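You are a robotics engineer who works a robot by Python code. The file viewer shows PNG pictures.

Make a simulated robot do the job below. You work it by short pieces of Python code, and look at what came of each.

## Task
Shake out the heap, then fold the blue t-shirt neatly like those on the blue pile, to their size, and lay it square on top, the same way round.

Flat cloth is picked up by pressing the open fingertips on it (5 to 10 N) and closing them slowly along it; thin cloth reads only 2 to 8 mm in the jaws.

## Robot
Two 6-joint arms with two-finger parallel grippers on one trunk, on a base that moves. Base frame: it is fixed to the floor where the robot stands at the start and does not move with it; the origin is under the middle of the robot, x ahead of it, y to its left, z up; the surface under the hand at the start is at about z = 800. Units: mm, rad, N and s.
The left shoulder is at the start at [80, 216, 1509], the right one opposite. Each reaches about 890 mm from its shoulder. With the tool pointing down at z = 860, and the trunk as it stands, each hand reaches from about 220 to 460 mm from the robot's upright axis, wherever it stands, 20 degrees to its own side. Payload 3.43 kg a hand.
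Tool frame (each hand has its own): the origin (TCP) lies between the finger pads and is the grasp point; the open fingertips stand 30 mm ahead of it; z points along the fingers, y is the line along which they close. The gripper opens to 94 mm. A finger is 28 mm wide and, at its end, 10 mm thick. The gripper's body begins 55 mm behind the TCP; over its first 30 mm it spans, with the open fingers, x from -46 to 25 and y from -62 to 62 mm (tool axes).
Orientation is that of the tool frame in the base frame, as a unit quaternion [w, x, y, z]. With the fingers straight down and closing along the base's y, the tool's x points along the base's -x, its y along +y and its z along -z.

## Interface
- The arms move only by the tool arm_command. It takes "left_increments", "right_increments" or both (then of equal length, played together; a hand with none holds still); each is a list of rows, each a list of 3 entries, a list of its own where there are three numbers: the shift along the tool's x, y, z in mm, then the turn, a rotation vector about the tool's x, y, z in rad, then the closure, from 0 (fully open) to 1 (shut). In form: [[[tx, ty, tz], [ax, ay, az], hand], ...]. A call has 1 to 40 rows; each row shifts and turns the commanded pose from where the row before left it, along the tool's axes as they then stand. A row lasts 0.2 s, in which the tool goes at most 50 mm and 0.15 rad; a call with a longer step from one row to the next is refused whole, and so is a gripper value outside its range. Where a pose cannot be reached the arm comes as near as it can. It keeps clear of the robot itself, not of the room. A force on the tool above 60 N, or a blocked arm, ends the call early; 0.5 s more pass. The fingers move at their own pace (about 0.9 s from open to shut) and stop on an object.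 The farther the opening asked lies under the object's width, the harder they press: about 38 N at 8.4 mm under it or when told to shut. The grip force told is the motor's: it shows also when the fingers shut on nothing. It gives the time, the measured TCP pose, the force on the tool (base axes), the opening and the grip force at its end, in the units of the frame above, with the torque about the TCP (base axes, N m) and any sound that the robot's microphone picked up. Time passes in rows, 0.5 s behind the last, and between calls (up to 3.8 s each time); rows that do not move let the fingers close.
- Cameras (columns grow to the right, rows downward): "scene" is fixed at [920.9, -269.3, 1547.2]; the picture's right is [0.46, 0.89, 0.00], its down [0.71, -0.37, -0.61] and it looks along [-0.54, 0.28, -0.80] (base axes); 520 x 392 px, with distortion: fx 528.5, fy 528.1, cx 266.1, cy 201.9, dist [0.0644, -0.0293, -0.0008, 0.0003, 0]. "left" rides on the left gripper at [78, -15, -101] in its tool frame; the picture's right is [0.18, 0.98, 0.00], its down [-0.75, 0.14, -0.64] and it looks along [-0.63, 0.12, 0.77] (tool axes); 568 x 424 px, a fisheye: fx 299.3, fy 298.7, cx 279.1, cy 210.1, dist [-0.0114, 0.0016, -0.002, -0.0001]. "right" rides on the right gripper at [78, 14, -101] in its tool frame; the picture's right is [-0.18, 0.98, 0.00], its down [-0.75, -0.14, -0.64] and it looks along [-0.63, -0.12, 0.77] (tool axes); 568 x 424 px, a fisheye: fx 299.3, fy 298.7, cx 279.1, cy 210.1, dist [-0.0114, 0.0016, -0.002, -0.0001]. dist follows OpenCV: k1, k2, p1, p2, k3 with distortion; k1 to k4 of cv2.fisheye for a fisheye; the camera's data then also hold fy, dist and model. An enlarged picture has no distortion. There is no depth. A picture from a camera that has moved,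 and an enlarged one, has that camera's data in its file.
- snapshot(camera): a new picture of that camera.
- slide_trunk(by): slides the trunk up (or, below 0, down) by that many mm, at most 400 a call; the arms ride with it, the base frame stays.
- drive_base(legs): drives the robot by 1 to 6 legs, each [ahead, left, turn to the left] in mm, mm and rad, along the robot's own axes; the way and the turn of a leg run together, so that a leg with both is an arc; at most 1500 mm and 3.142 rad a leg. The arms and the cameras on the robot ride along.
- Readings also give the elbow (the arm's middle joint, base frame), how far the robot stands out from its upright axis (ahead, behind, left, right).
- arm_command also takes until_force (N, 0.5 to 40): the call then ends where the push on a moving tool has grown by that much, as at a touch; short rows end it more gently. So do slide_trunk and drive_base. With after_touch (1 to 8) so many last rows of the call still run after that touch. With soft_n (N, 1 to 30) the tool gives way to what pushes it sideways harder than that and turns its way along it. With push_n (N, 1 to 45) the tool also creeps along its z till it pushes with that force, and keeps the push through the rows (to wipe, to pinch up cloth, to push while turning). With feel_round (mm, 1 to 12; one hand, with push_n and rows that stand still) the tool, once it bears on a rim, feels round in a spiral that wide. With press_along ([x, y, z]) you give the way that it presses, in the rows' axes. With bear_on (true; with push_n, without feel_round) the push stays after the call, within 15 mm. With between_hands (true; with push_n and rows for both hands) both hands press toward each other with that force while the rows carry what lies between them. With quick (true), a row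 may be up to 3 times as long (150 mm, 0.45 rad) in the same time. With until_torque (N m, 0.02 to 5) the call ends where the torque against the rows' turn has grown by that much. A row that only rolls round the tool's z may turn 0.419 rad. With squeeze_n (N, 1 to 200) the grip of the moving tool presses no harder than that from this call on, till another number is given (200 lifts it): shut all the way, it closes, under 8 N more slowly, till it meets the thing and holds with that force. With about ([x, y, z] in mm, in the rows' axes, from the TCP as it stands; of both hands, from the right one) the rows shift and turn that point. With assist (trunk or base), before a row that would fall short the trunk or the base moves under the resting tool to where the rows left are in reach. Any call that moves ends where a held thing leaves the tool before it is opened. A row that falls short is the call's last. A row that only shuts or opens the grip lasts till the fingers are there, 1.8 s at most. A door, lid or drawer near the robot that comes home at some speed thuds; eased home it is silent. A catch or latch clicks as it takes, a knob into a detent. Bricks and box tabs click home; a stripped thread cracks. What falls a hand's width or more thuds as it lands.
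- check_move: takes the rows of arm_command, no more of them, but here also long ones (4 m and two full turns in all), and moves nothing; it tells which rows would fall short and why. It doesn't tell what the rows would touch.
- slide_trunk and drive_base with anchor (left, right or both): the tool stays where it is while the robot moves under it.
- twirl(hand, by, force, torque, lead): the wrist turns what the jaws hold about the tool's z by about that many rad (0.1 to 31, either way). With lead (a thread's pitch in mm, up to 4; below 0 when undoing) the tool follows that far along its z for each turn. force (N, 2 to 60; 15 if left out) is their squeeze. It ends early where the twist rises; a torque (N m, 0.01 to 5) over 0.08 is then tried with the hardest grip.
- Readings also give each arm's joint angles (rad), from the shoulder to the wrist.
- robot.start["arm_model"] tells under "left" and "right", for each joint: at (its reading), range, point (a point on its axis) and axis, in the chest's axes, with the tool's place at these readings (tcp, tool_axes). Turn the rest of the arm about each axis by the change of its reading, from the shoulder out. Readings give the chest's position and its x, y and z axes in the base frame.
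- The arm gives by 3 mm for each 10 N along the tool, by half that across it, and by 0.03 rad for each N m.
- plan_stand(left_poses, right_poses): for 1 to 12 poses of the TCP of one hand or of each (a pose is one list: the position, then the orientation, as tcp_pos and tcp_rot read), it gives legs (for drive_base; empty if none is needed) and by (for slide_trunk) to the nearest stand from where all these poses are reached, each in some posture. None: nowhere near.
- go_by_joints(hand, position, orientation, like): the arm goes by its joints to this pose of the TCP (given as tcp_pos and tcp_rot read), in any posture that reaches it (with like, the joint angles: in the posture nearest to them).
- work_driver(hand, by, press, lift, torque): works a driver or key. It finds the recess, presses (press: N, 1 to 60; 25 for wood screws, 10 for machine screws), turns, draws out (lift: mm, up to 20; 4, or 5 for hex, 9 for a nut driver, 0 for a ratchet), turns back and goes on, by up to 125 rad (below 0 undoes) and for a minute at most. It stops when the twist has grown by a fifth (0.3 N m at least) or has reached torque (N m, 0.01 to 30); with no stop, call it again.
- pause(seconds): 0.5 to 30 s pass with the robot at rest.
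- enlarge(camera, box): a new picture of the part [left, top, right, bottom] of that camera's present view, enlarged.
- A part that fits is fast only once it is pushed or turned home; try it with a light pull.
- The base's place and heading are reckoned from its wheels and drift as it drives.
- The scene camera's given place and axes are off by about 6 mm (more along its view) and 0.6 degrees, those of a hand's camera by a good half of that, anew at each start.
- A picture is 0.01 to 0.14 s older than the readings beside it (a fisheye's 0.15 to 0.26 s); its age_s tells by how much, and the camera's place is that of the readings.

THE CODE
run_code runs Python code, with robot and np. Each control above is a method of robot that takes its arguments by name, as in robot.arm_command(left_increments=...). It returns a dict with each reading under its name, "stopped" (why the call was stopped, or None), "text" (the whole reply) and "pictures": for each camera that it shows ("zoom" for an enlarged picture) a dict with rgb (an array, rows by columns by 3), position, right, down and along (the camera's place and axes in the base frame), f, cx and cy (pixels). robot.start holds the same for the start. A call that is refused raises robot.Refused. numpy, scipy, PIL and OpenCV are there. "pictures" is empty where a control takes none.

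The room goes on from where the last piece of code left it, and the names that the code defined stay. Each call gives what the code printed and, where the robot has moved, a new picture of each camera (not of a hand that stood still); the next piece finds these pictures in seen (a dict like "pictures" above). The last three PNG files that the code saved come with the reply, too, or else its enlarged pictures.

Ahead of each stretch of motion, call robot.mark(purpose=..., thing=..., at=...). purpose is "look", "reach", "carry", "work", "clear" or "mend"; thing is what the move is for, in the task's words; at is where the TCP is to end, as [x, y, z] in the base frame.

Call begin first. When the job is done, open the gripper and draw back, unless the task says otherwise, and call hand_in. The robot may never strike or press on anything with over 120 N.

Request:
begin()

```text
The code runs in /workdir/runs/start0.
clock: 0.0
left_tcp_pos: [623.1, 120.0, 1138.5]
left_tcp_rot: [0.001, 0.0, 1.0, -0.001]
left_force: [0.0, 0.0, 0.0]
left_moment: [0.0, 0.0, 0.0]
left_finger_gap: 93.9
left_grip_force: 0.0
left_joint angles: [-0.175, 0.646, 0.0, 1.367, 0.0, -2.011, 0.175]
left_elbow: [324.0, 173.0, 1242.0]
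right_tcp_pos: [436.5, -280.7, 1038.5]
right_tcp_rot: [0.001, 0.0, 1.0, 0.0]
right_force: [0.0, 0.0, 0.0]
right_moment: [0.0, 0.0, 0.0]
right_finger_gap: 93.9
right_grip_force: 0.2
right_joint angles: [0.182, 0.054, 0.0, 1.934, 0.0, -1.988, -0.18]
right_elbow: [136.0, -226.0, 1149.0]
trunk travel left (down, up): [-840.0, 0.0]
robot x, y, heading: [-1.7, -1.4, 0.003]
stands out: [670.0, 330.0, 300.0, 340.0]
chest position: [0.4, -0.1, 1508.4]
chest axes: [[1.0, 0.0, -0.0002], [0.0, 1.0, 0.0], [0.0002, 0.0, 1.0]]
at 0 s; pictures: scene, right, left
```

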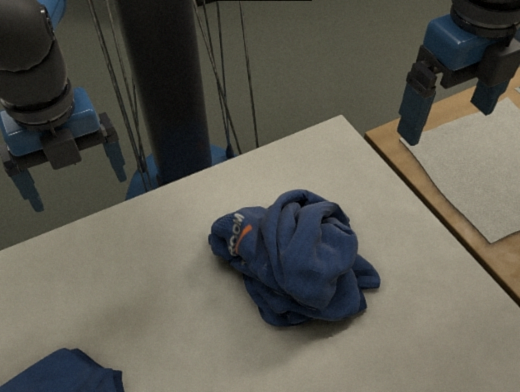

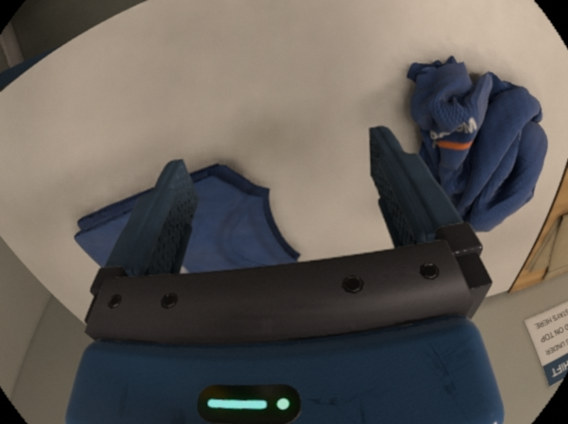

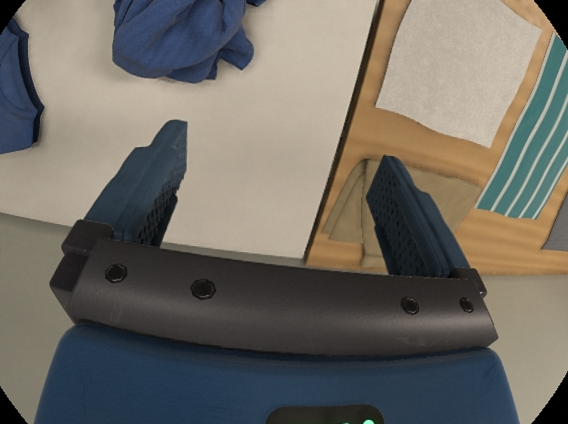

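```python
import numpy as np, cv2, json
from PIL import Image
print(robot.start.keys())
for k,v in robot.start['pictures'].items():
    print(k,{a:(b if a!='rgb' else b.shape) for a,b in v.items()})
print(json.dumps(robot.start['arm_model'],default=lambda x:np.array(x).tolist()))
print([m for m in dir(robot) if not m.startswith('_')])
```

```text
dict_keys(['stopped', 'text', 'clock', 'left_tcp_pos', 'left_tcp_rot', 'left_force', 'left_moment', 'left_finger_gap', 'left_grip_force', 'left_joint angles', 'left_elbow', 'right_tcp_pos', 'right_tcp_rot', 'right_force', 'right_moment', 'right_finger_gap', 'right_grip_force', 'right_joint angles', 'right_elbow', 'trunk travel left (down, up)', 'robot x, y, heading', 'stands out', 'chest position', 'chest axes', 'pictures', 'arm_model'])
scene {'position': array([ 920.9, -269.3, 1547.2]), 'right': array([0.4604, 0.8877, 0.    ]), 'down': array([ 0.7068, -0.3666, -0.6051]), 'along': array([-0.5371,  0.2786, -0.7962]), 'f': 528.5, 'cx': 266.1, 'cy': 201.9, 'fy': 528.1, 'dist': array([ 0.0644, -0.0293, -0.0008,  0.0003,  0.    ]), 'model': 'radial', 'age_s': 0.04, 'rgb': (392, 520, 3)}
right {'position': array([ 358.5, -267. , 1139.2]), 'right': array([ 1.841e-01,  9.829e-01, -1.000e-04]), 'down': array([ 0.7534, -0.141 ,  0.6423]), 'along': array([ 0.6314, -0.1184, -0.7664]), 'f': 299.3, 'cx': 279.1, 'cy': 210.1, 'fy': 298.7, 'dist': array([-0.0114,  0.0016, -0.002 , -0.0001]), 'model': 'fisheye', 'age_s': 0.202, 'rgb': (424, 568, 3)}
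left {'position': array([ 544.9,  105.7, 1239.2]), 'right': array([-0.1843,  0.9829, -0.0015]), 'down': array([0.7527, 0.1422, 0.6429]), 'along': array([ 0.632 ,  0.1173, -0.766 ]), 'f': 299.3, 'cx': 279.1, 'cy': 210.1, 'fy': 298.7, 'dist': array([-0.0114,  0.0016, -0.002 , -0.0001]), 'model': 'fisheye', 'age_s': 0.218, 'rgb': (424, 568, 3)}
{"left": {"at": [-0.17418, 0.64612, 0.0, 1.36659, 0.0007, -2.0101, 0.17453], "range": [[-1.8675, 1.8675], [-1.15192, 2.16421], [0.0, 0.0], [0.03491, 2.56563], [-2.86234, 2.86234], [-2.00713, 2.00713], [-3.00197, 3.00197]], "point": [[79.6, 215.7, 102.1], [79.6, 215.7, 0.2], [144.1, 204.3, -86.6], [323.7, 172.8, -266.8], [429.8, 154.1, -256.8], [622.0, 120.3, -164.4], [622.2, 120.2, -234.4]], "axis": [[-0.0002, 0.0, 1.0], [-0.1732, -0.9849, 0.0], [0.0, 0.0, 0.0], [-0.1732, -0.9849, 0.0], [-0.8902, 0.1566, -0.4278], [-0.1735, -0.9848, 0.0006], [-0.0026, 0.001, 1.0]], "slides": [false, false, false, false, false, false, false], "tcp": [622.5, 120.1, -369.4], "tool_axes": [[-1.0, -0.0002, -0.0026], [-0.0002, 1.0, -0.001], [0.0026, -0.001, -1.0]]}, "right": {"at": [0.18082, 0.05428, 0.0, 1.93452, 0.00052, -1.98741, -0.18047], "range": [[-1.8675, 1.8675], [-1.15192, 2.16421], [0.0, 0.0], [0.03491, 2.56563], [-2.86234, 2.86234], [-2.00713, 2.00713], [-3.00197, 3.00197]], "point": [[79.6, -215.6, 102.1], [79.6, -215.6, 0.2], [85.4, -216.6, -108.3], [135.4, -225.8, -359.6], [241.5, -245.2, -352.2], [435.6, -280.7, -264.5], [435.8, -280.6, -334.5]], "axis": [[0.0002, 0.0, -1.0], [-0.1798, -0.9837, 0.0], [0.0, 0.0, 0.0], [-0.1798, -0.9837, 0.0], [0.8989, -0.1643, 0.4061], [-0.1796, -0.9837, -0.0005], [0.0016, 0.0002, -1.0]], "slides": [false, false, false, false, false, false, false], "tcp": [436.0, -280.6, -469.5], "tool_axes": [[-1.0, 0.0001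, -0.0016], [0.0001, 1.0, 0.0002], [0.0016, 0.0002, -1.0]]}}
['Refused', 'start']
at 0 s; pictures: none, as the robot has not moved
```

```python
from scipy.spatial.transform import Rotation as Rot
def proj(cam,P):
    P=np.asarray(P,float); sh=P.shape[:-1]; P=P.reshape(-1,3)-cam['position']
    x=P@cam['right']; y=P@cam['down']; z=P@cam['along']
    m=cam.get('model'); f=cam['f']; fy=cam.get('fy',f)
    if m=='fisheye':
        r=np.hypot(x,y)+1e-9; th=np.arctan2(r,z); k=cam['dist']
        td=th*(1+k[0]*th**2+k[1]*th**4+k[2]*th**6+k[3]*th**8)
        u=td*x/r; v=td*y/r
        bad=th>1.45
    else:
        bad=z<1; z=np.where(bad,1,z); a=x/z;b=y/z
        if m=='radial':
            k1,k2,p1,p2,k3=cam['dist']; r2=a*a+b*b; q=1+k1*r2+k2*r2**2+k3*r2**3
            u=a*q+2*p1*a*b+p2*(r2+2*a*a); v=b*q+p1*(r2+2*b*b)+2*p2*a*b
            bad|=r2>1.2
        else: u,v=a,b
    uv=np.stack([u*f+cam['cx'],v*fy+cam['cy']],-1); uv[bad]=-1e4
    return uv.reshape(sh+(2,))
def ray(cam,uv):
    m=cam.get('model'); f=cam['f']; fy=cam.get('fy',f)
    K=np.array([[f,0,cam['cx']],[0,fy,cam['cy']],[0,0,1.]])
    p=np.array(uv,float).reshape(1,1,2)
    if m=='fisheye':
        u=(uv[0]-cam['cx'])/f; v=(uv[1]-cam['cy'])/fy; td=np.hypot(u,v)+1e-12; th=td;k=cam['dist']
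        for _ in range(20): th=td/(1+k[0]*th**2+k[1]*th**4+k[2]*th**6+k[3]*th**8)
        d=np.array([np.sin(th)*u/td,np.sin(th)*v/td,np.cos(th)])
    elif m=='radial':
        a,b=cv2.undistortPoints(p,K,np.array(cam['dist']))[0,0]; d=np.array([a,b,1])
    else: d=np.array([(uv[0]-cam['cx'])/f,(uv[1]-cam['cy'])/fy,1])
    d=d[0]*cam['right']+d[1]*cam['down']+d[2]*cam['along']
    return d/np.linalg.norm(d)
def onz(cam,uv,z=800):
    d=ray(cam,uv); return cam['position']+d*(z-cam['position'][2])/d[2]
def tri(*obs):
    A=np.zeros((3,3));b=np.zeros(3)
    for c,uv in obs:
        d=ray(c,uv);M=np.eye(3)-np.outer(d,d);A+=M;b+=M@c['position']
    p=np.linalg.solve(A,b)
    return p,[float(np.linalg.norm(np.cross(p-c['position'],ray(c,uv)))) for c,uv in obs]
def ortho(cam,z=800,xr=(200,1000),yr=(-800,500),s=1.0,grid=100,gain=1.0):
    # picture: up = +x, left = +y
    xs=np.arange(xr[1],xr[0],-1/s); ys=np.arange(yr[1],yr[0],-1/s)
    X,Y=np.meshgrid(xs,ys,indexing='ij')
    uv=proj(cam,np.stack([X,Y,np.full_like(X,z)],-1)).astype(np.float32)
    im=cv2.remap(np.ascontiguousarray(cam['rgb']),uv[...,0],uv[...,1],cv2.INTER_CUBIC)
    im=np.clip(im.astype(float)*gain,0,255).astype(np.uint8)
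    if grid:
        ov=im.copy()
        for x in range(int(np.ceil(xr[0]/grid)*grid),int(xr[1])+1,grid):
            r=int((xr[1]-x)*s); cv2.line(ov,(0,r),(im.shape[1],r),(255,255,0),1)
        for y in range(int(np.ceil(yr[0]/grid)*grid),int(yr[1])+1,grid):
            c=int((yr[1]-y)*s); cv2.line(ov,(c,0),(c,im.shape[0]),(255,255,0),1)
        im=cv2.addWeighted(ov,0.3,im,0.7,0)
        for x in range(int(np.ceil(xr[0]/grid)*grid),int(xr[1])+1,grid):
            r=int((xr[1]-x)*s); cv2.putText(im,str(x),(2,r-2),0,0.4,(255,60,60),1)
        for y in range(int(np.ceil(yr[0]/grid)*grid),int(yr[1])+1,grid):
            c=int((yr[1]-y)*s); cv2.putText(im,str(y),(c+2,12),0,0.4,(255,60,60),1)
    return im
def save(im,n): Image.fromarray(im).save(n+'.png')
S0=robot.start['pictures']
for k in S0: save(ortho(S0[k],xr=(100,1100),yr=(-900,600),s=0.75,gain=1.3),'o_'+k)
```

```text
at 0 s; pictures: o_scene.png, o_right.png, o_left.png
```

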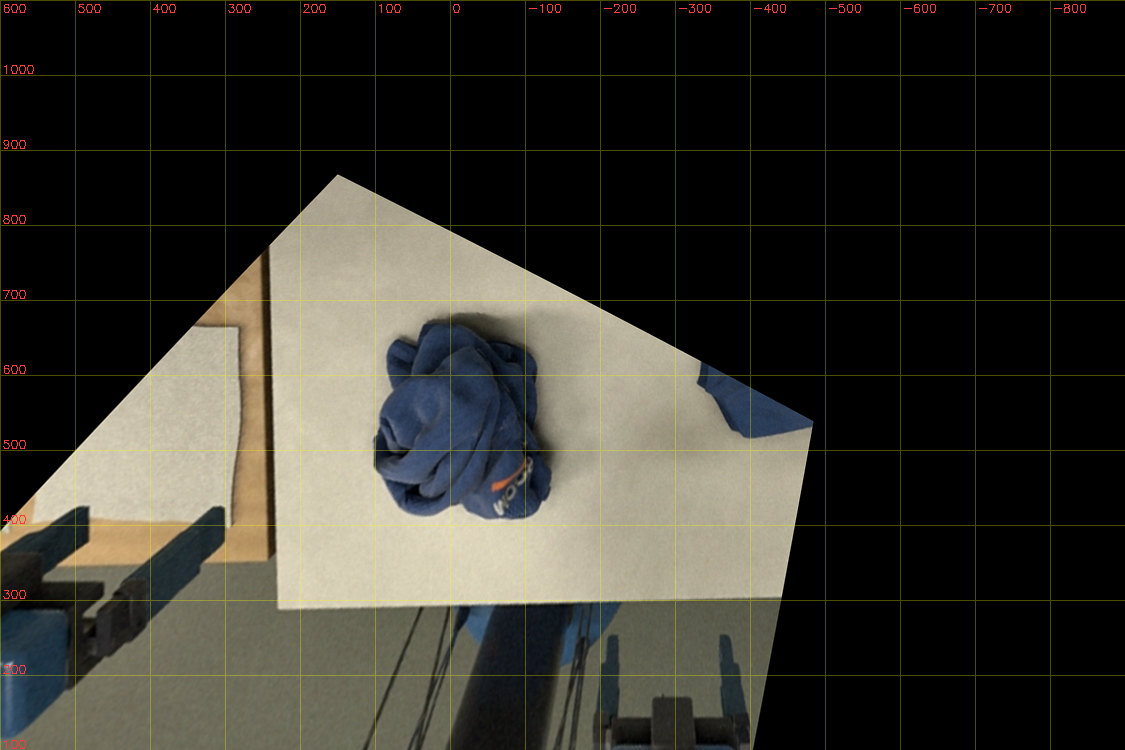

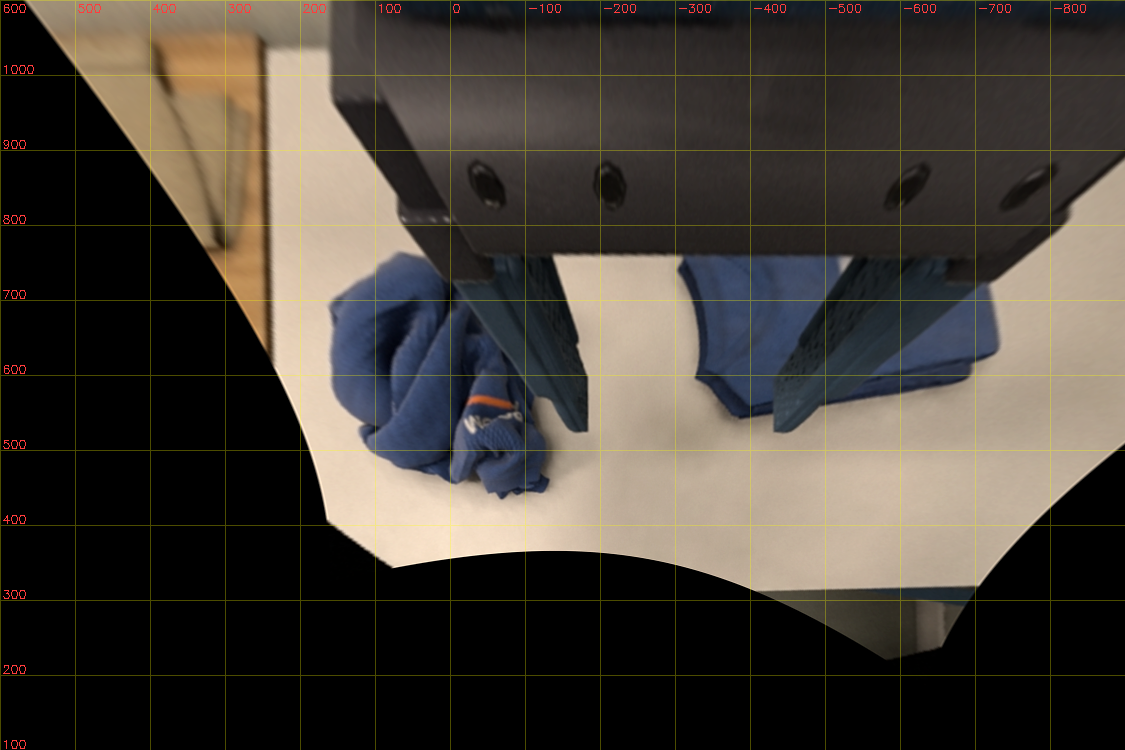

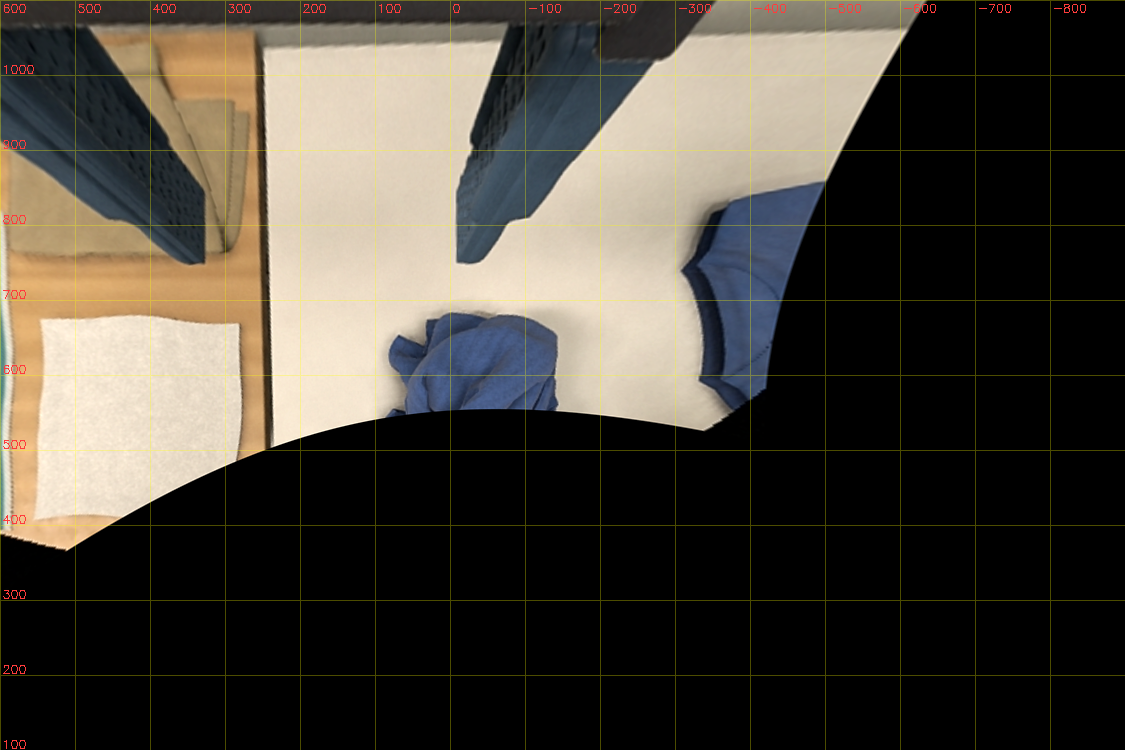

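```python
def zoom(camn,box,name=None,rot=0,gain=1.0):
    r=robot.enlarge(camera=camn,box=box); c=r['pictures']['zoom']
    im=np.clip(c['rgb'].astype(float)*gain,0,255).astype(np.uint8)
    if name: save(np.ascontiguousarray(np.rot90(im,rot)),name)
    return c
z1=zoom('scene',[195,175,395,340],'z1',gain=1.6)
z2=zoom('right',[400,45,560,240],'z2',gain=1.3)
z3=zoom('right',[500,290,568,400],'z3',rot=2,gain=1.3)
print(z1['rgb'].shape)
```

```text
(392, 520, 3)
at 0 s; pictures: z1.png, z2.png, z3.png
```

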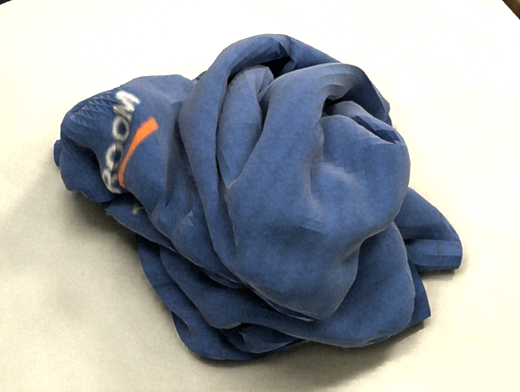

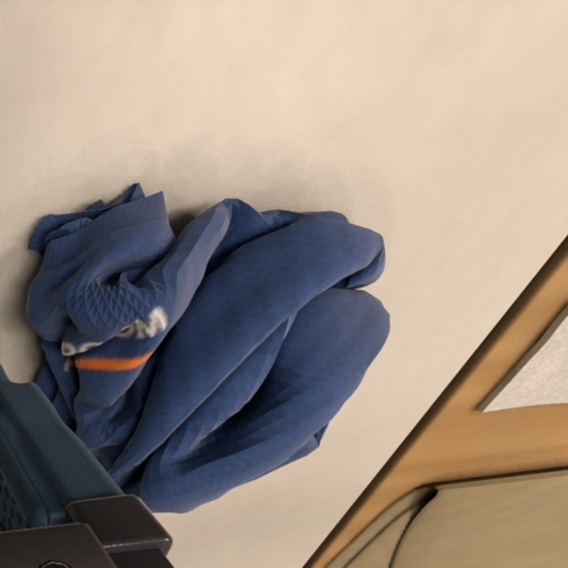

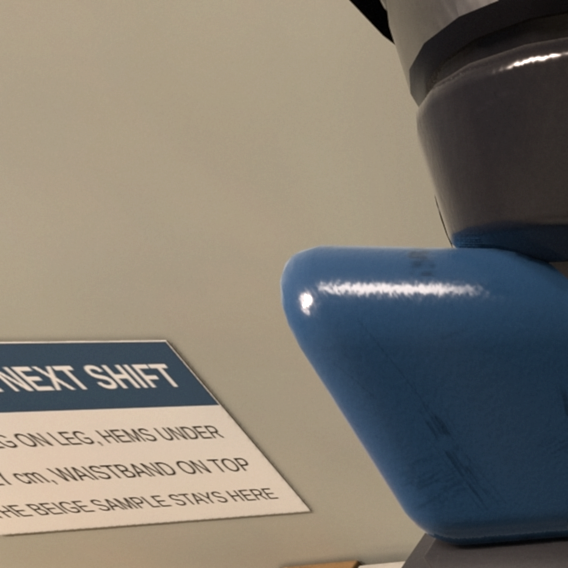

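```python
z4=zoom('right',[65,140,315,290],'z4',gain=1.5)
z5=zoom('left',[0,10,110,170],'z5',gain=1.5)
z6=zoom('scene',[0,320,140,392],'z6',gain=2)
```

```text
at 0 s; pictures: z4.png, z5.png, z6.png
```

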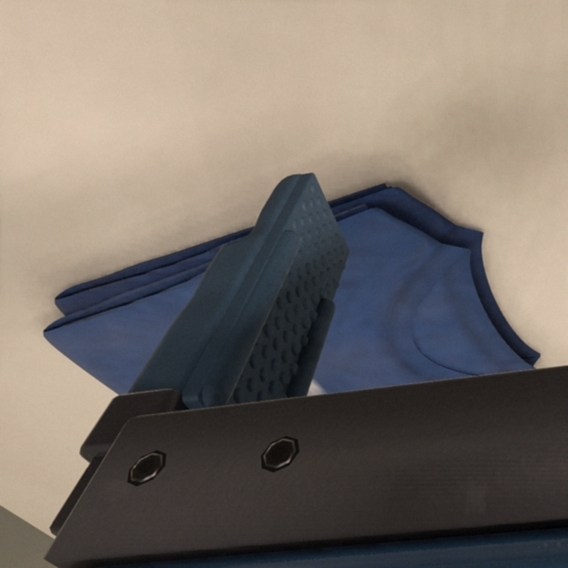

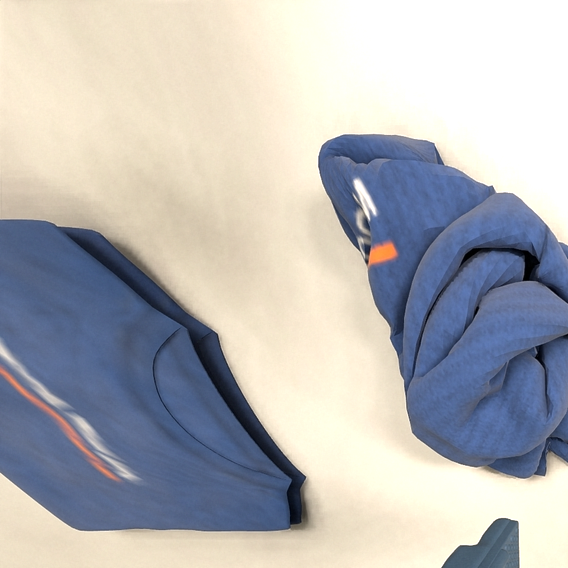

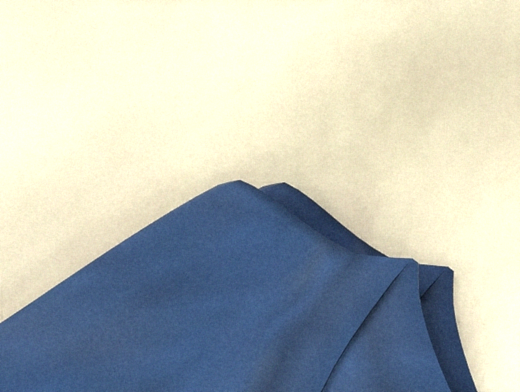

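```python
print({a:(b if a!='rgb' else b.shape) for a,b in z5.items()})
z7=zoom('left',[0,0,20,170])
save(z7['rgb'],'z7')
save(ortho(z5,z=825,xr=(450,950),yr=(-800,-200),s=1.5,grid=50,gain=1.4),'p1')
save(ortho(z4,z=825,xr=(450,950),yr=(-800,-200),s=1.5,grid=50,gain=1.4),'p2')
```

```text
{'position': array([ 544.9,  105.7, 1239.2]), 'right': array([-0.1843,  0.9829, -0.0015]), 'down': array([0.7527, 0.1422, 0.6429]), 'along': array([ 0.632 ,  0.1173, -0.766 ]), 'f': 285.1, 'cx': 611.2, 'cy': 611.2, 'age_s': 0.218, 'rgb': (568, 568, 3)}
at 0 s; pictures: z7.png, p1.png, p2.png
```

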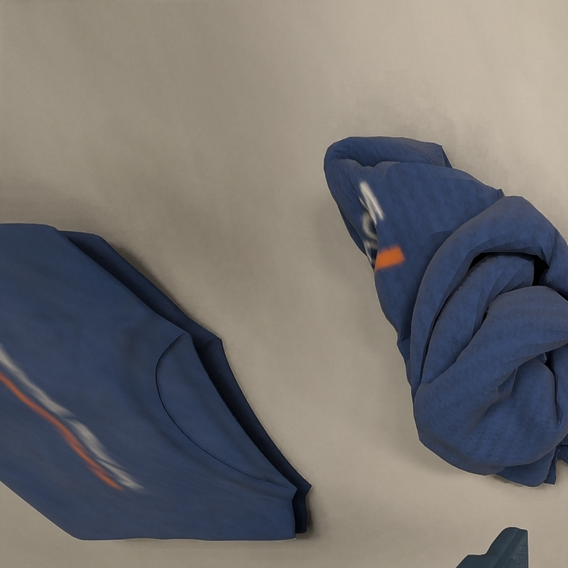

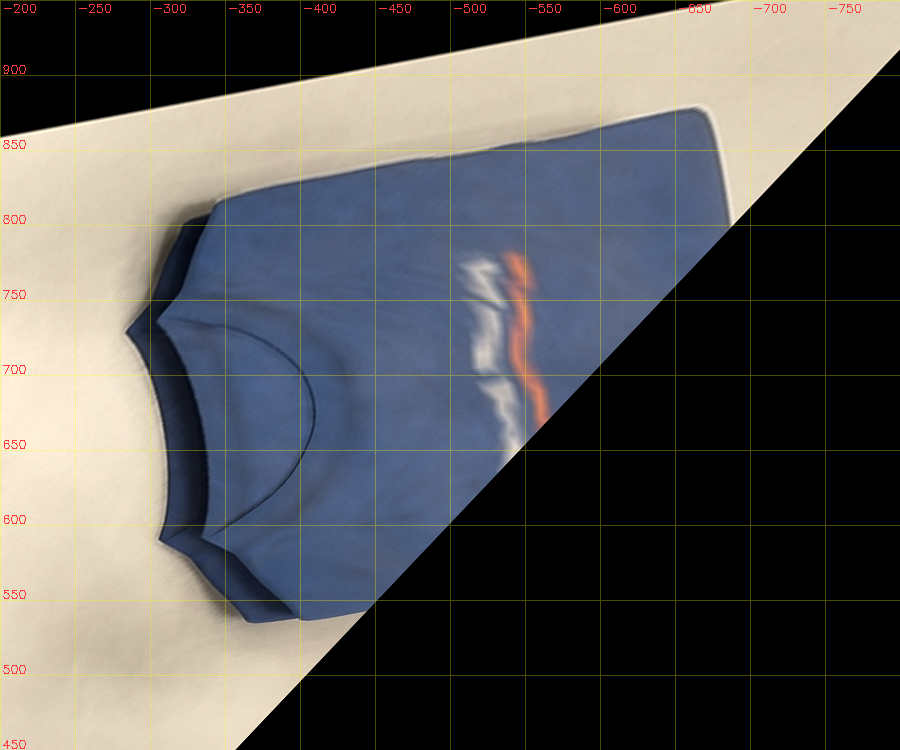

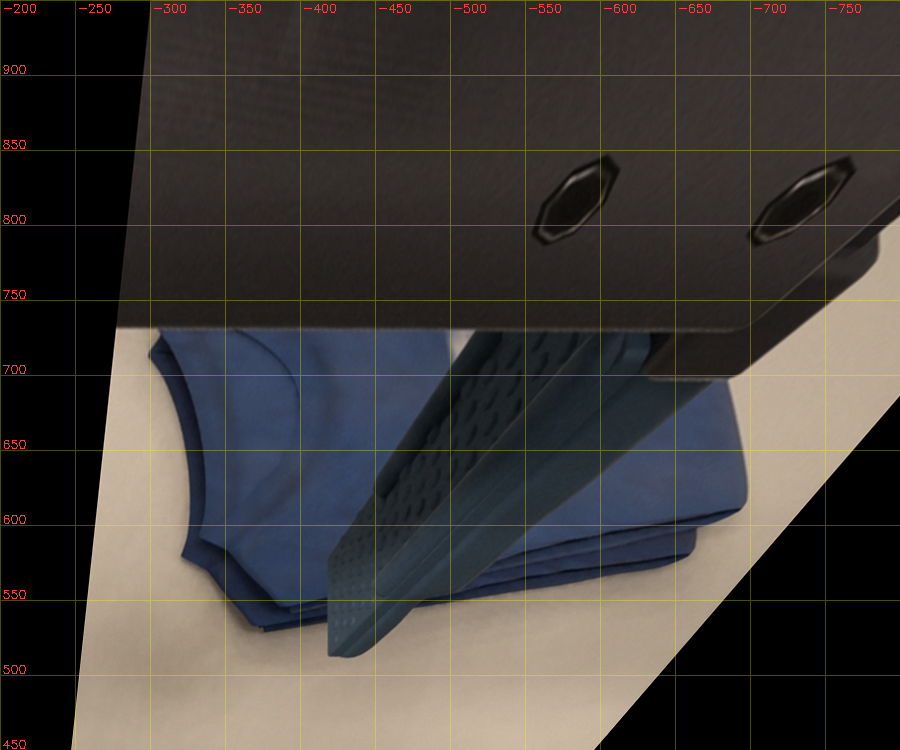

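```python
za=zoom('right',[405,50,485,130],'za',gain=1.7)
zb=zoom('scene',[200,195,287,270],'zb',gain=2.2)
zc=zoom('scene',[300,240,390,330],'zc',gain=2.2)
```

```text
at 0 s; pictures: za.png, zb.png, zc.png
```

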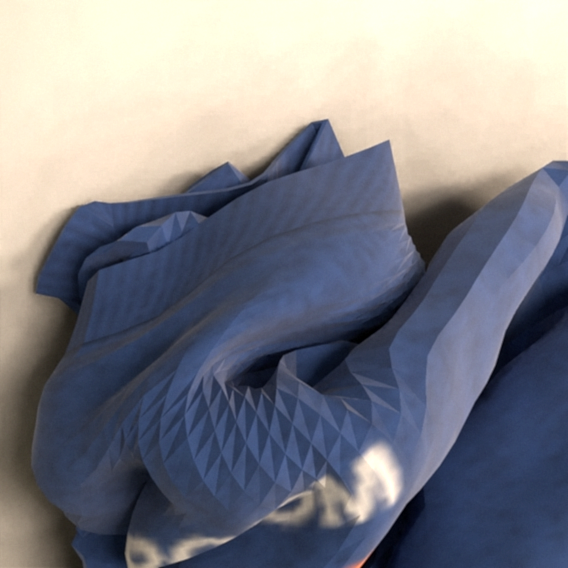

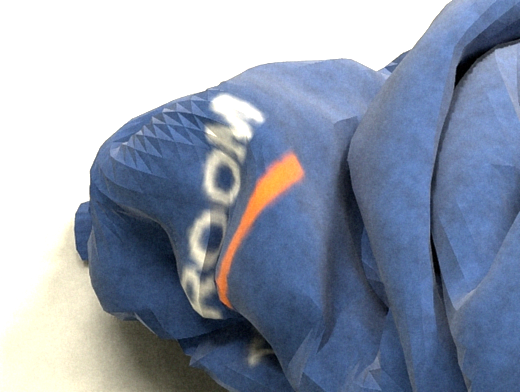

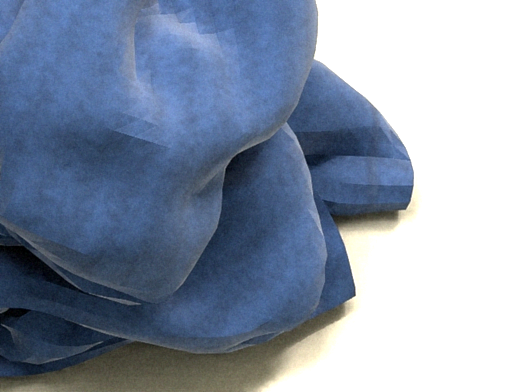

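```python
zd=zoom('left',[105,0,270,90],'zd',gain=1.7)
ze=zoom('scene',[230,255,330,335],'ze',gain=2.4)
zf=zoom('scene',[60,0,300,220],'zf',gain=2.2)
```

```text
at 0 s; pictures: zd.png, ze.png, zf.png
```

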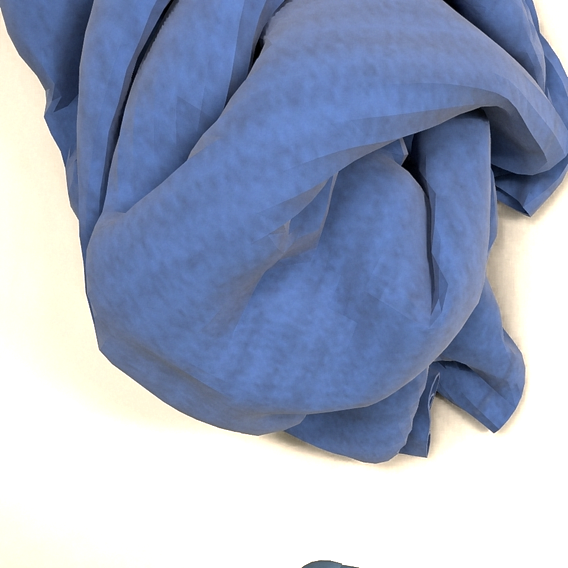

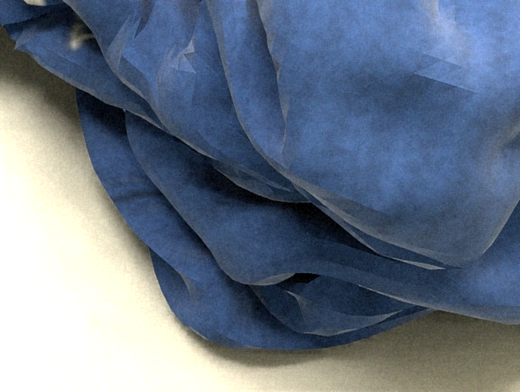

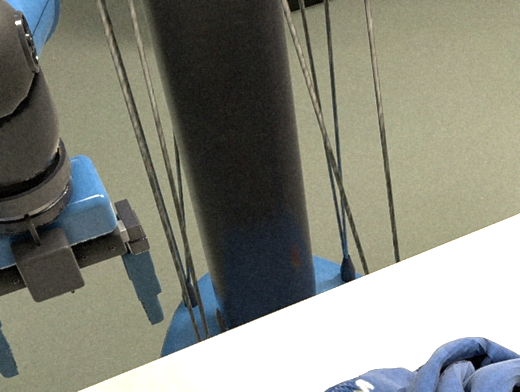

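```python
zg=zoom('left',[90,0,250,8],'zg',gain=1.5)
print({a:(b if a!='rgb' else b.shape) for a,b in zg.items()})
save(ortho(z5,z=840,xr=(380,720),yr=(-170,170),s=2.5,grid=50,gain=1.6),'p1')
save(ortho(z1,z=840,xr=(380,720),yr=(-170,170),s=2.5,grid=50,gain=1.9),'p2')
for uv in [(388,142),(328,120),(36,290),(85,340),(95,270),(403,225)]:
    print(uv,[np.round(onz(za,uv,z)) for z in (805,820,840)])
print(tri((za,(395,470)),(zb,(235,112))))
print(tri((za,(370,560)),(zb,(292,165))))
```

```text
{'position': array([ 544.9,  105.7, 1239.2]), 'right': array([-0.1843,  0.9829, -0.0015]), 'down': array([0.7527, 0.1422, 0.6429]), 'along': array([ 0.632 ,  0.1173, -0.766 ]), 'f': 685.0, 'cx': 647.7, 'cy': 922.5, 'age_s': 0.218, 'rgb': (568, 568, 3)}
(388, 142) [array([442., -53., 805.]), array([438., -62., 820.]), array([433., -75., 840.])]
(328, 120) [array([435., -68., 805.]), array([431., -77., 820.]), array([427., -89., 840.])]
(36, 290) [array([ 461., -133.,  805.]), array([ 456., -139.,  820.]), array([ 450., -147.,  840.])]
(85, 340) [array([ 476., -119.,  805.]), array([ 471., -125.,  820.]), array([ 464., -134.,  840.])]
(95, 270) [array([ 459., -119.,  805.]), array([ 454., -126.,  820.]), array([ 448., -134.,  840.])]
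(403, 225) [array([462., -43., 805.]), array([458., -53., 820.]), array([451., -66., 840.])]
(array([484.75615396, -89.42060279, 893.07366026]), [0.7852242014773834, 0.7852242014774193])
(array([507.86996051, -83.58375926, 889.28128927]), [0.9527730716644985, 0.9527730716644854])
at 0 s; pictures: zg.png, p1.png, p2.png
```

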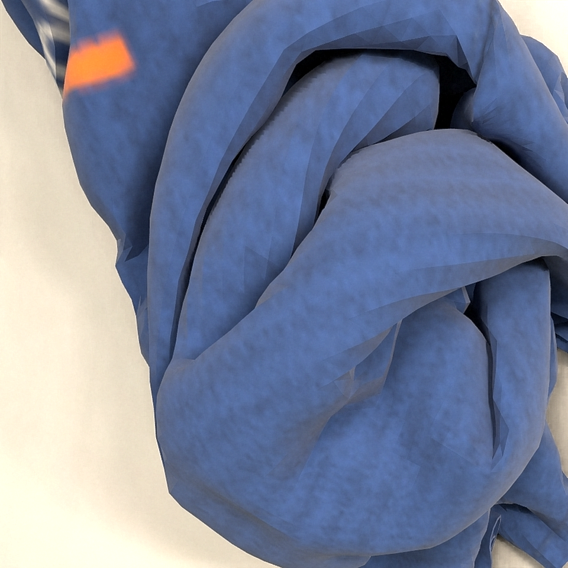

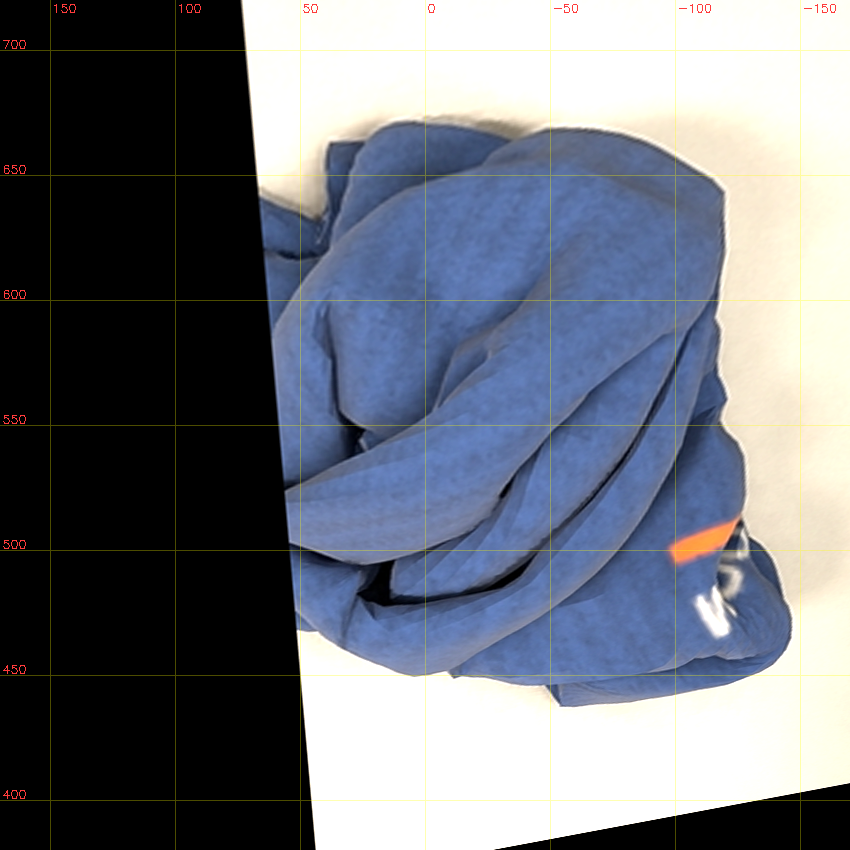

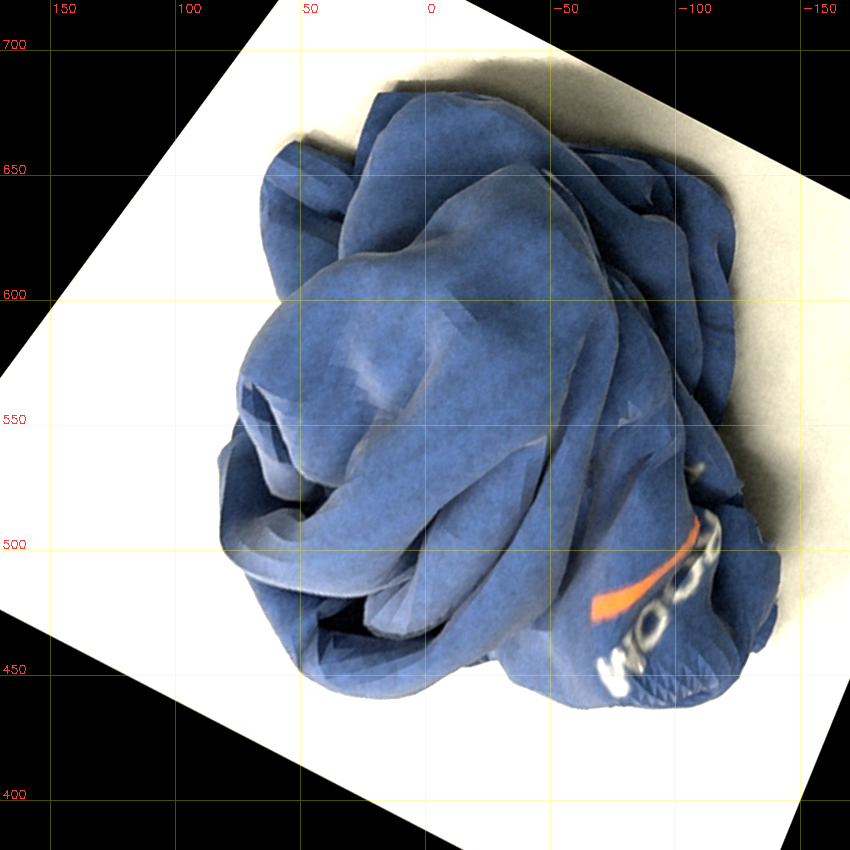

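```python
from scipy.optimize import least_squares
from scipy.spatial.transform import Slerp, RotationSpline
from scipy.interpolate import PchipInterpolator, CubicSpline
AM=robot.start['arm_model']
ST=dict(robot.start)
def upd(r):
    global ST
    for k,v in r.items():
        if k not in('pictures','text'): ST[k]=v
    return r
def q2R(q): return Rot.from_quat([q[1],q[2],q[3],q[0]]).as_matrix()
def R2q(R): 
    q=Rot.from_matrix(R).as_quat(); return [q[3],q[0],q[1],q[2]]
def pose(h): return np.array(ST[h+'_tcp_pos'],float),q2R(ST[h+'_tcp_rot'])
def fk(h,q):
    m=AM[h]; R=np.eye(3); t=np.zeros(3); pts=[]
    for i in range(7):
        a=np.array(m['axis'][i],float); p=np.array(m['point'][i],float)
        pts.append(R@p+t)
        if np.linalg.norm(a)<.5: continue
        Ri=Rot.from_rotvec(a/np.linalg.norm(a)*(q[i]-m['at'][i])).as_matrix()
        t=R@(p-Ri@p)+t; R=R@Ri
    return R@np.array(m['tcp'])+t, R@np.array(m['tool_axes']).T, np.array(pts)
def Rz(a): return Rot.from_euler('z',a,degrees=True).as_matrix()
def chest():
    ax=np.array(ST['chest axes']); return (*ST['chest position'],np.degrees(np.arctan2(ax[0][1],ax[0][0])))
IDX=[0,1,3,4,5,6]
def ik(h,p,R,ch=None,q0=None):
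    ch=chest() if ch is None else ch
    C=Rz(ch[3]); pc=C.T@(np.array(p,float)-np.array(ch[:3])); Rc=C.T@R
    q0=np.array(ST[h+'_joint angles'] if q0 is None else q0,float); rg=np.array(AM[h]['range'])[IDX]
    def full(x):
        q=np.zeros(7); q[IDX]=x; return q
    def f(x):
        a,b,_=fk(h,full(x)); return np.r_[a-pc,200*Rot.from_matrix(b@Rc.T).as_rotvec()]
    s=least_squares(f,np.clip(q0[IDX],rg[:,0]+1e-3,rg[:,1]-1e-3),bounds=(rg[:,0],rg[:,1]),max_nfev=60)
    q=full(s.x); pts=fk(h,q)[2]@C.T+np.array(ch[:3])
    return q,float(np.linalg.norm(s.fun)),pts
def TR(z,y):
    z=np.array(z,float); z/=np.linalg.norm(z); y=np.array(y,float); y-=z*(y@z); y/=np.linalg.norm(y)
    return np.stack([np.cross(y,z),y,z],1)
RD=TR([0,0,-1],[0,1,0])
def ori(yaw=0,tilt=0,roll=0):
    # yaw about base z; tilt: fingers swing forward from straight down; roll about the tool's own z
    return Rz(yaw)@Rot.from_euler('y',-tilt,degrees=True).as_matrix()@RD@Rz(roll)
for h in('left','right'):
    a,b,_=fk(h,ST[h+'_joint angles']); print(a+ST['chest position'],np.round(b,3).tolist())
c=S0['right']
for uv in [(0,235),(40,280),(80,318),(0,92),(60,48),(140,3)]: print(uv,np.round(onz(c,uv)))
for ch in [(0,0,1509,0),(0,0,1350,0),(0,0,1200,0),(0,0,1100,0)]:
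  for t in (0,30,45,60):
    ok=[x for x in range(200,1100,20) if ik('left',[x,200,800+30*np.cos(np.radians(t))],ori(0,t),ch)[1]<2]
    print(ch[2],t,(ok[0],ok[-1]) if ok else None)
```

```text
[ 622.6600692   119.71527115 1139.05777222] [[-1.0, -0.0, 0.002], [-0.0, 1.0, -0.0], [-0.002, -0.0, -1.0]]
[ 436.00081769 -281.16019907 1038.63957131] [[-1.0, 0.002, 0.0], [0.002, 1.0, -0.0], [-0.0, -0.0, -1.0]]
(0, 235) [  591. -1004.   800.]
(40, 280) [ 761. -995.  800.]
(80, 318) [ 945. -988.  800.]
(0, 92) [ 320. -704.  800.]
(60, 48) [ 318. -546.  800.]
(140, 3) [ 313. -416.  800.]
1509 0 (200, 560)
1509 30 (200, 640)
1509 45 (200, 640)
1509 60 (200, 600)
1350 0 (200, 680)
1350 30 (200, 760)
1350 45 (200, 780)
1350 60 (200, 780)
1200 0 (640, 740)
1200 30 (360, 820)
1200 45 (360, 860)
1200 60 (260, 880)
1100 0 (720, 760)
1100 30 (540, 860)
1100 45 (460, 880)
1100 60 (460, 900)
at 0 s; pictures: none, as the robot has not moved
```

```python
GR={'left':0.0,'right':0.0}
def curve(h,wps,M=400):
    p0,R0=pose(h); P=[p0];Rs=[R0];G=[GR[h]]
    for w in wps:
        P.append(P[-1] if w[0] is None else np.array(w[0],float)); Rs.append(Rs[-1] if len(w)<2 or w[1] is None else w[1]); G.append(G[-1] if len(w)<3 or w[2] is None else w[2])
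    return np.array(P),Rot.from_matrix(np.array(Rs)),np.array(G)
def plan(L=None,R=None,v=42,w=0.125,n=None,hold=0,ease=True):
    W={h:curve(h,x) for h,x in(('left',L),('right',R)) if x}
    def seg(c): return np.maximum(np.maximum(np.linalg.norm(np.diff(c[0],axis=0),axis=1)/v,(c[1][:-1].inv()*c[1][1:]).magnitude()/w),0.3)
    sg={h:seg(c) for h,c in W.items()}
    if len(W)==2 and len(sg['left'])==len(sg['right']):
        m=np.maximum(sg['left'],sg['right']); sg={h:m for h in sg}
    N=n or int(np.ceil(max(s.sum() for s in sg.values())*1.15+(2 if ease else 0)))
    for _ in range(60):
        a=min(2.5,N/2) if ease else 1e-6
        tt=np.linspace(0,N,N*20+1); vel=np.minimum(1,np.minimum(tt,N-tt)/a+1e-3); s=np.r_[0,np.cumsum((vel[1:]+vel[:-1])/2)]; s=(s/s[-1])[20::20]
        out={};ok=True
        for h,(P,Rs,G) in W.items():
            k=np.r_[0,np.cumsum(sg[h])];k/=k[-1]
            p=PchipInterpolator(k,P)(s); r=Slerp(k,Rs)(np.clip(s,0,1)); g=np.interp(s,k,G)
            out[h]=[(p[i],r[i].as_matrix(),float(g[i])) for i in range(N)]
            out[h]+= [out[h][-1]]*hold
            rows=torows(h,out[h])
            if max(np.linalg.norm(x[0]) for x in rows)>min(49.5,v*1.2) or max(np.linalg.norm(x[1]) for x in rows)>0.148: ok=False
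        if ok: return out
        N+=1
def torows(h,seq,start=None):
    p,R=pose(h) if start is None else start; rows=[]
    for q,S,g in seq:
        rows.append([(R.T@(q-p)).tolist(),Rot.from_matrix(R.T@S).as_rotvec().tolist(),float(np.clip(g,0,1))]); p,R=q,S
    return rows
def vet(out,ch=None,verbose=True):
    for h,seq in out.items():
        q=None;worst=0;dq=0;zmin=1e9;qp=np.array(ST[h+'_joint angles'])
        for i,(p,R,g) in enumerate(seq):
            q,e,pts=ik(h,p,R,ch,q); worst=max(worst,e)
            if i or ch is None: dq=max(dq,np.abs(q-qp).max())
            qp=q; zmin=min(zmin,pts[3][2])
        if verbose: print(h,'rows',len(seq),'ik err %.1f dq %.2f elbow zmin %.0f'%(worst,dq,zmin),'q',np.round(q,2),'elbow',np.round(pts[3]))
def chk(out):
    r=robot.check_move(**{h+'_increments':torows(h,s)[:40] for h,s in out.items()}); print('check:',r['text'][:700]); return r
def show(r,hs=('left','right')):
    print('stopped:',r.get('stopped'),'clock',r.get('clock'))
    for h in hs: print(' ',h,ST[h+'_tcp_pos'],'F',ST[h+'_force'],'gap',ST[h+'_finger_gap'],'grip',ST[h+'_grip_force'])
def run(out,**kw):
    N=len(next(iter(out.values()))); 
    for i in range(0,N,40):
        r=upd(robot.arm_command(**{h+'_increments':torows(h,s[i:i+40]) for h,s in out.items()},**kw))
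        for h,s in out.items(): GR[h]=s[min(i+39,N-1)][2]
        if r.get('stopped'): break
    show(r,list(out)); return r
def tipto(tip,R): return np.array(tip,float)-30*R[:,2]
Rg=ori(16,35)
pre=tipto([440,-72,803],Rg)-75*Rg[:,2]
o=plan(R=[(pre,Rg,0.25)]); vet(o); chk(o); print(pre)
```

```text
right rows 9 ik err 0.0 dq 0.20 elbow zmin 1144 q [-0.46 -0.36  0.    1.73 -0.15 -0.77  0.26] elbow [  -3. -257. 1156.]
check: every row is in reach
[382.10750891 -88.60040469 889.01096465]
at 0 s; pictures: scene
```

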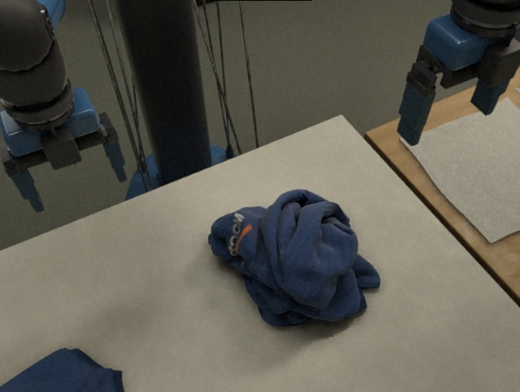

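```python
robot.mark(purpose='reach',thing='blue t-shirt (collar in the heap)',at=tipto([440,-72,803],Rg).tolist())
r=run(o)
zh=zoom('right',[200,40,380,220],'zh',gain=1.5)
```

```text
stopped: None clock 2.5
  right [381.7, -88.8, 888.9] F [-1.0, -0.2, 1.1] gap 69.8 grip 0.1
at 2 s; pictures: scene, right, zh.png
```

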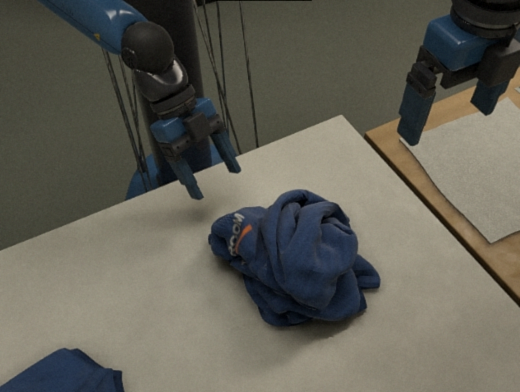

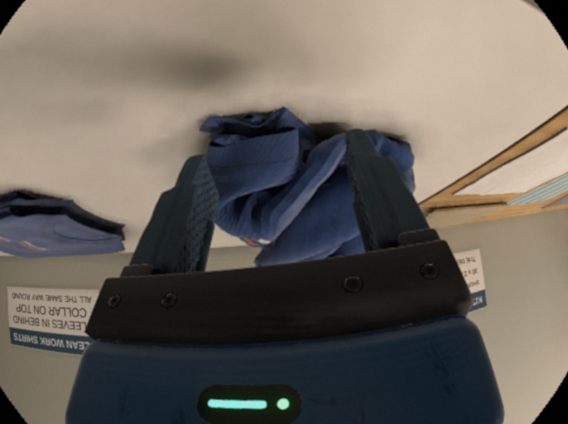

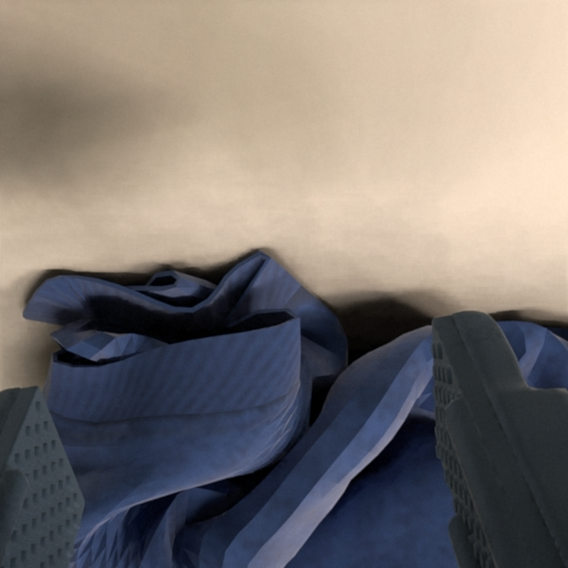

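```python
zi=zoom('right',[0,275,110,365],'zi',rot=2,gain=1.3)
zj=zoom('right',[195,85,335,225],'zj',rot=2,gain=2.0)
zk=zoom('right',[0,175,135,270],'zk',rot=2,gain=1.8)
print(tri((za,(388,142)),(zh,(299,318))))
print(tri((za,(328,120)),(zh,(262,251))))
print(tri((za,(36,290)),(zh,(24,316))))
print(tri((za,(95,272)),(zh,(52,362))))
print(tri((za,(228,163)),(zh,(165,271))))
```

```text
(array([438.68779271, -61.33635448, 818.96816329]), [0.14439375944593222, 0.14439375944589922])
(array([434.65584331, -68.51639988, 802.79440265]), [1.2909326041076798, 1.2909326041076388])
(array([ 461.64995682, -132.32384694,  802.29165701]), [0.04437751609323028, 0.044377516093209404])
(array([ 454.76499407, -125.12672887,  820.20777936]), [0.39876309497161067, 0.39876309497160906])
(array([438.59643003, -92.82444055, 805.96802687]), [1.9395917682842592, 1.9395917682843125])
at 2 s; pictures: zi.png, zj.png, zk.png
```

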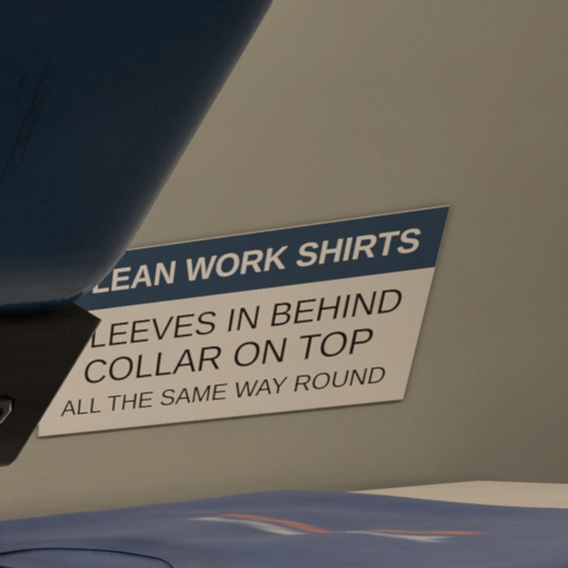

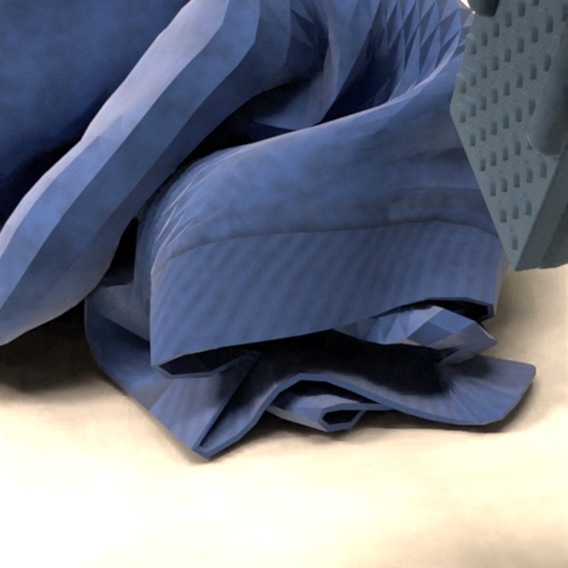

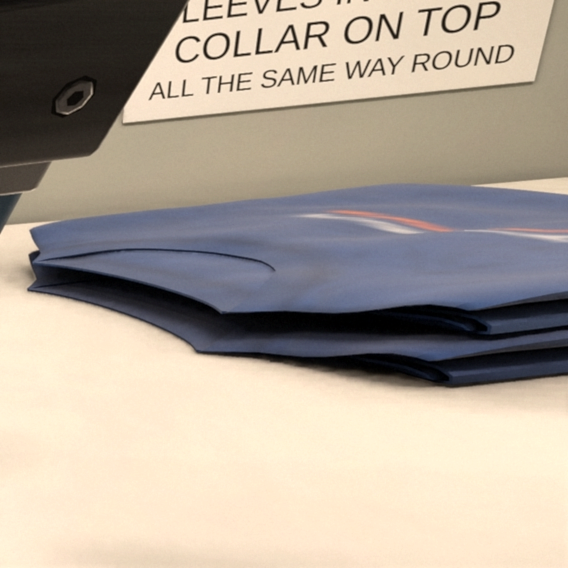

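```python
print(tri((za,(403,222)),(zh,(298,385))))
print(tri((za,(82,345)),(zh,(55,418))))
tip=np.array([462,-80,819.])
gp=tipto(tip,Rg)
o=plan(R=[(gp-30*Rg[:,2],Rg,0.25),(gp,Rg,0.25)],v=18); vet(o)
r=run(o)
zh2=zoom('right',[190,90,390,290],'zh2',rot=2,gain=1.8)
```

```text
(array([453.77363095, -60.06524141, 830.29998067]), [0.08476293864967757, 0.08476293864966296])
(array([ 469.96432275, -127.59139335,  828.23379991]), [1.9966378051548075, 1.9966378051548657])
right rows 8 ik err 0.0 dq 0.07 elbow zmin 1145 q [-0.37 -0.16  0.    1.41 -0.09 -0.65  0.15] elbow [  62. -223. 1145.]
stopped: None clock 4.5
  right [445.4, -84.7, 844.3] F [-1.3, -0.5, 2.1] gap 70.1 grip 0.1
at 5 s; pictures: scene, right, zh2.png
```

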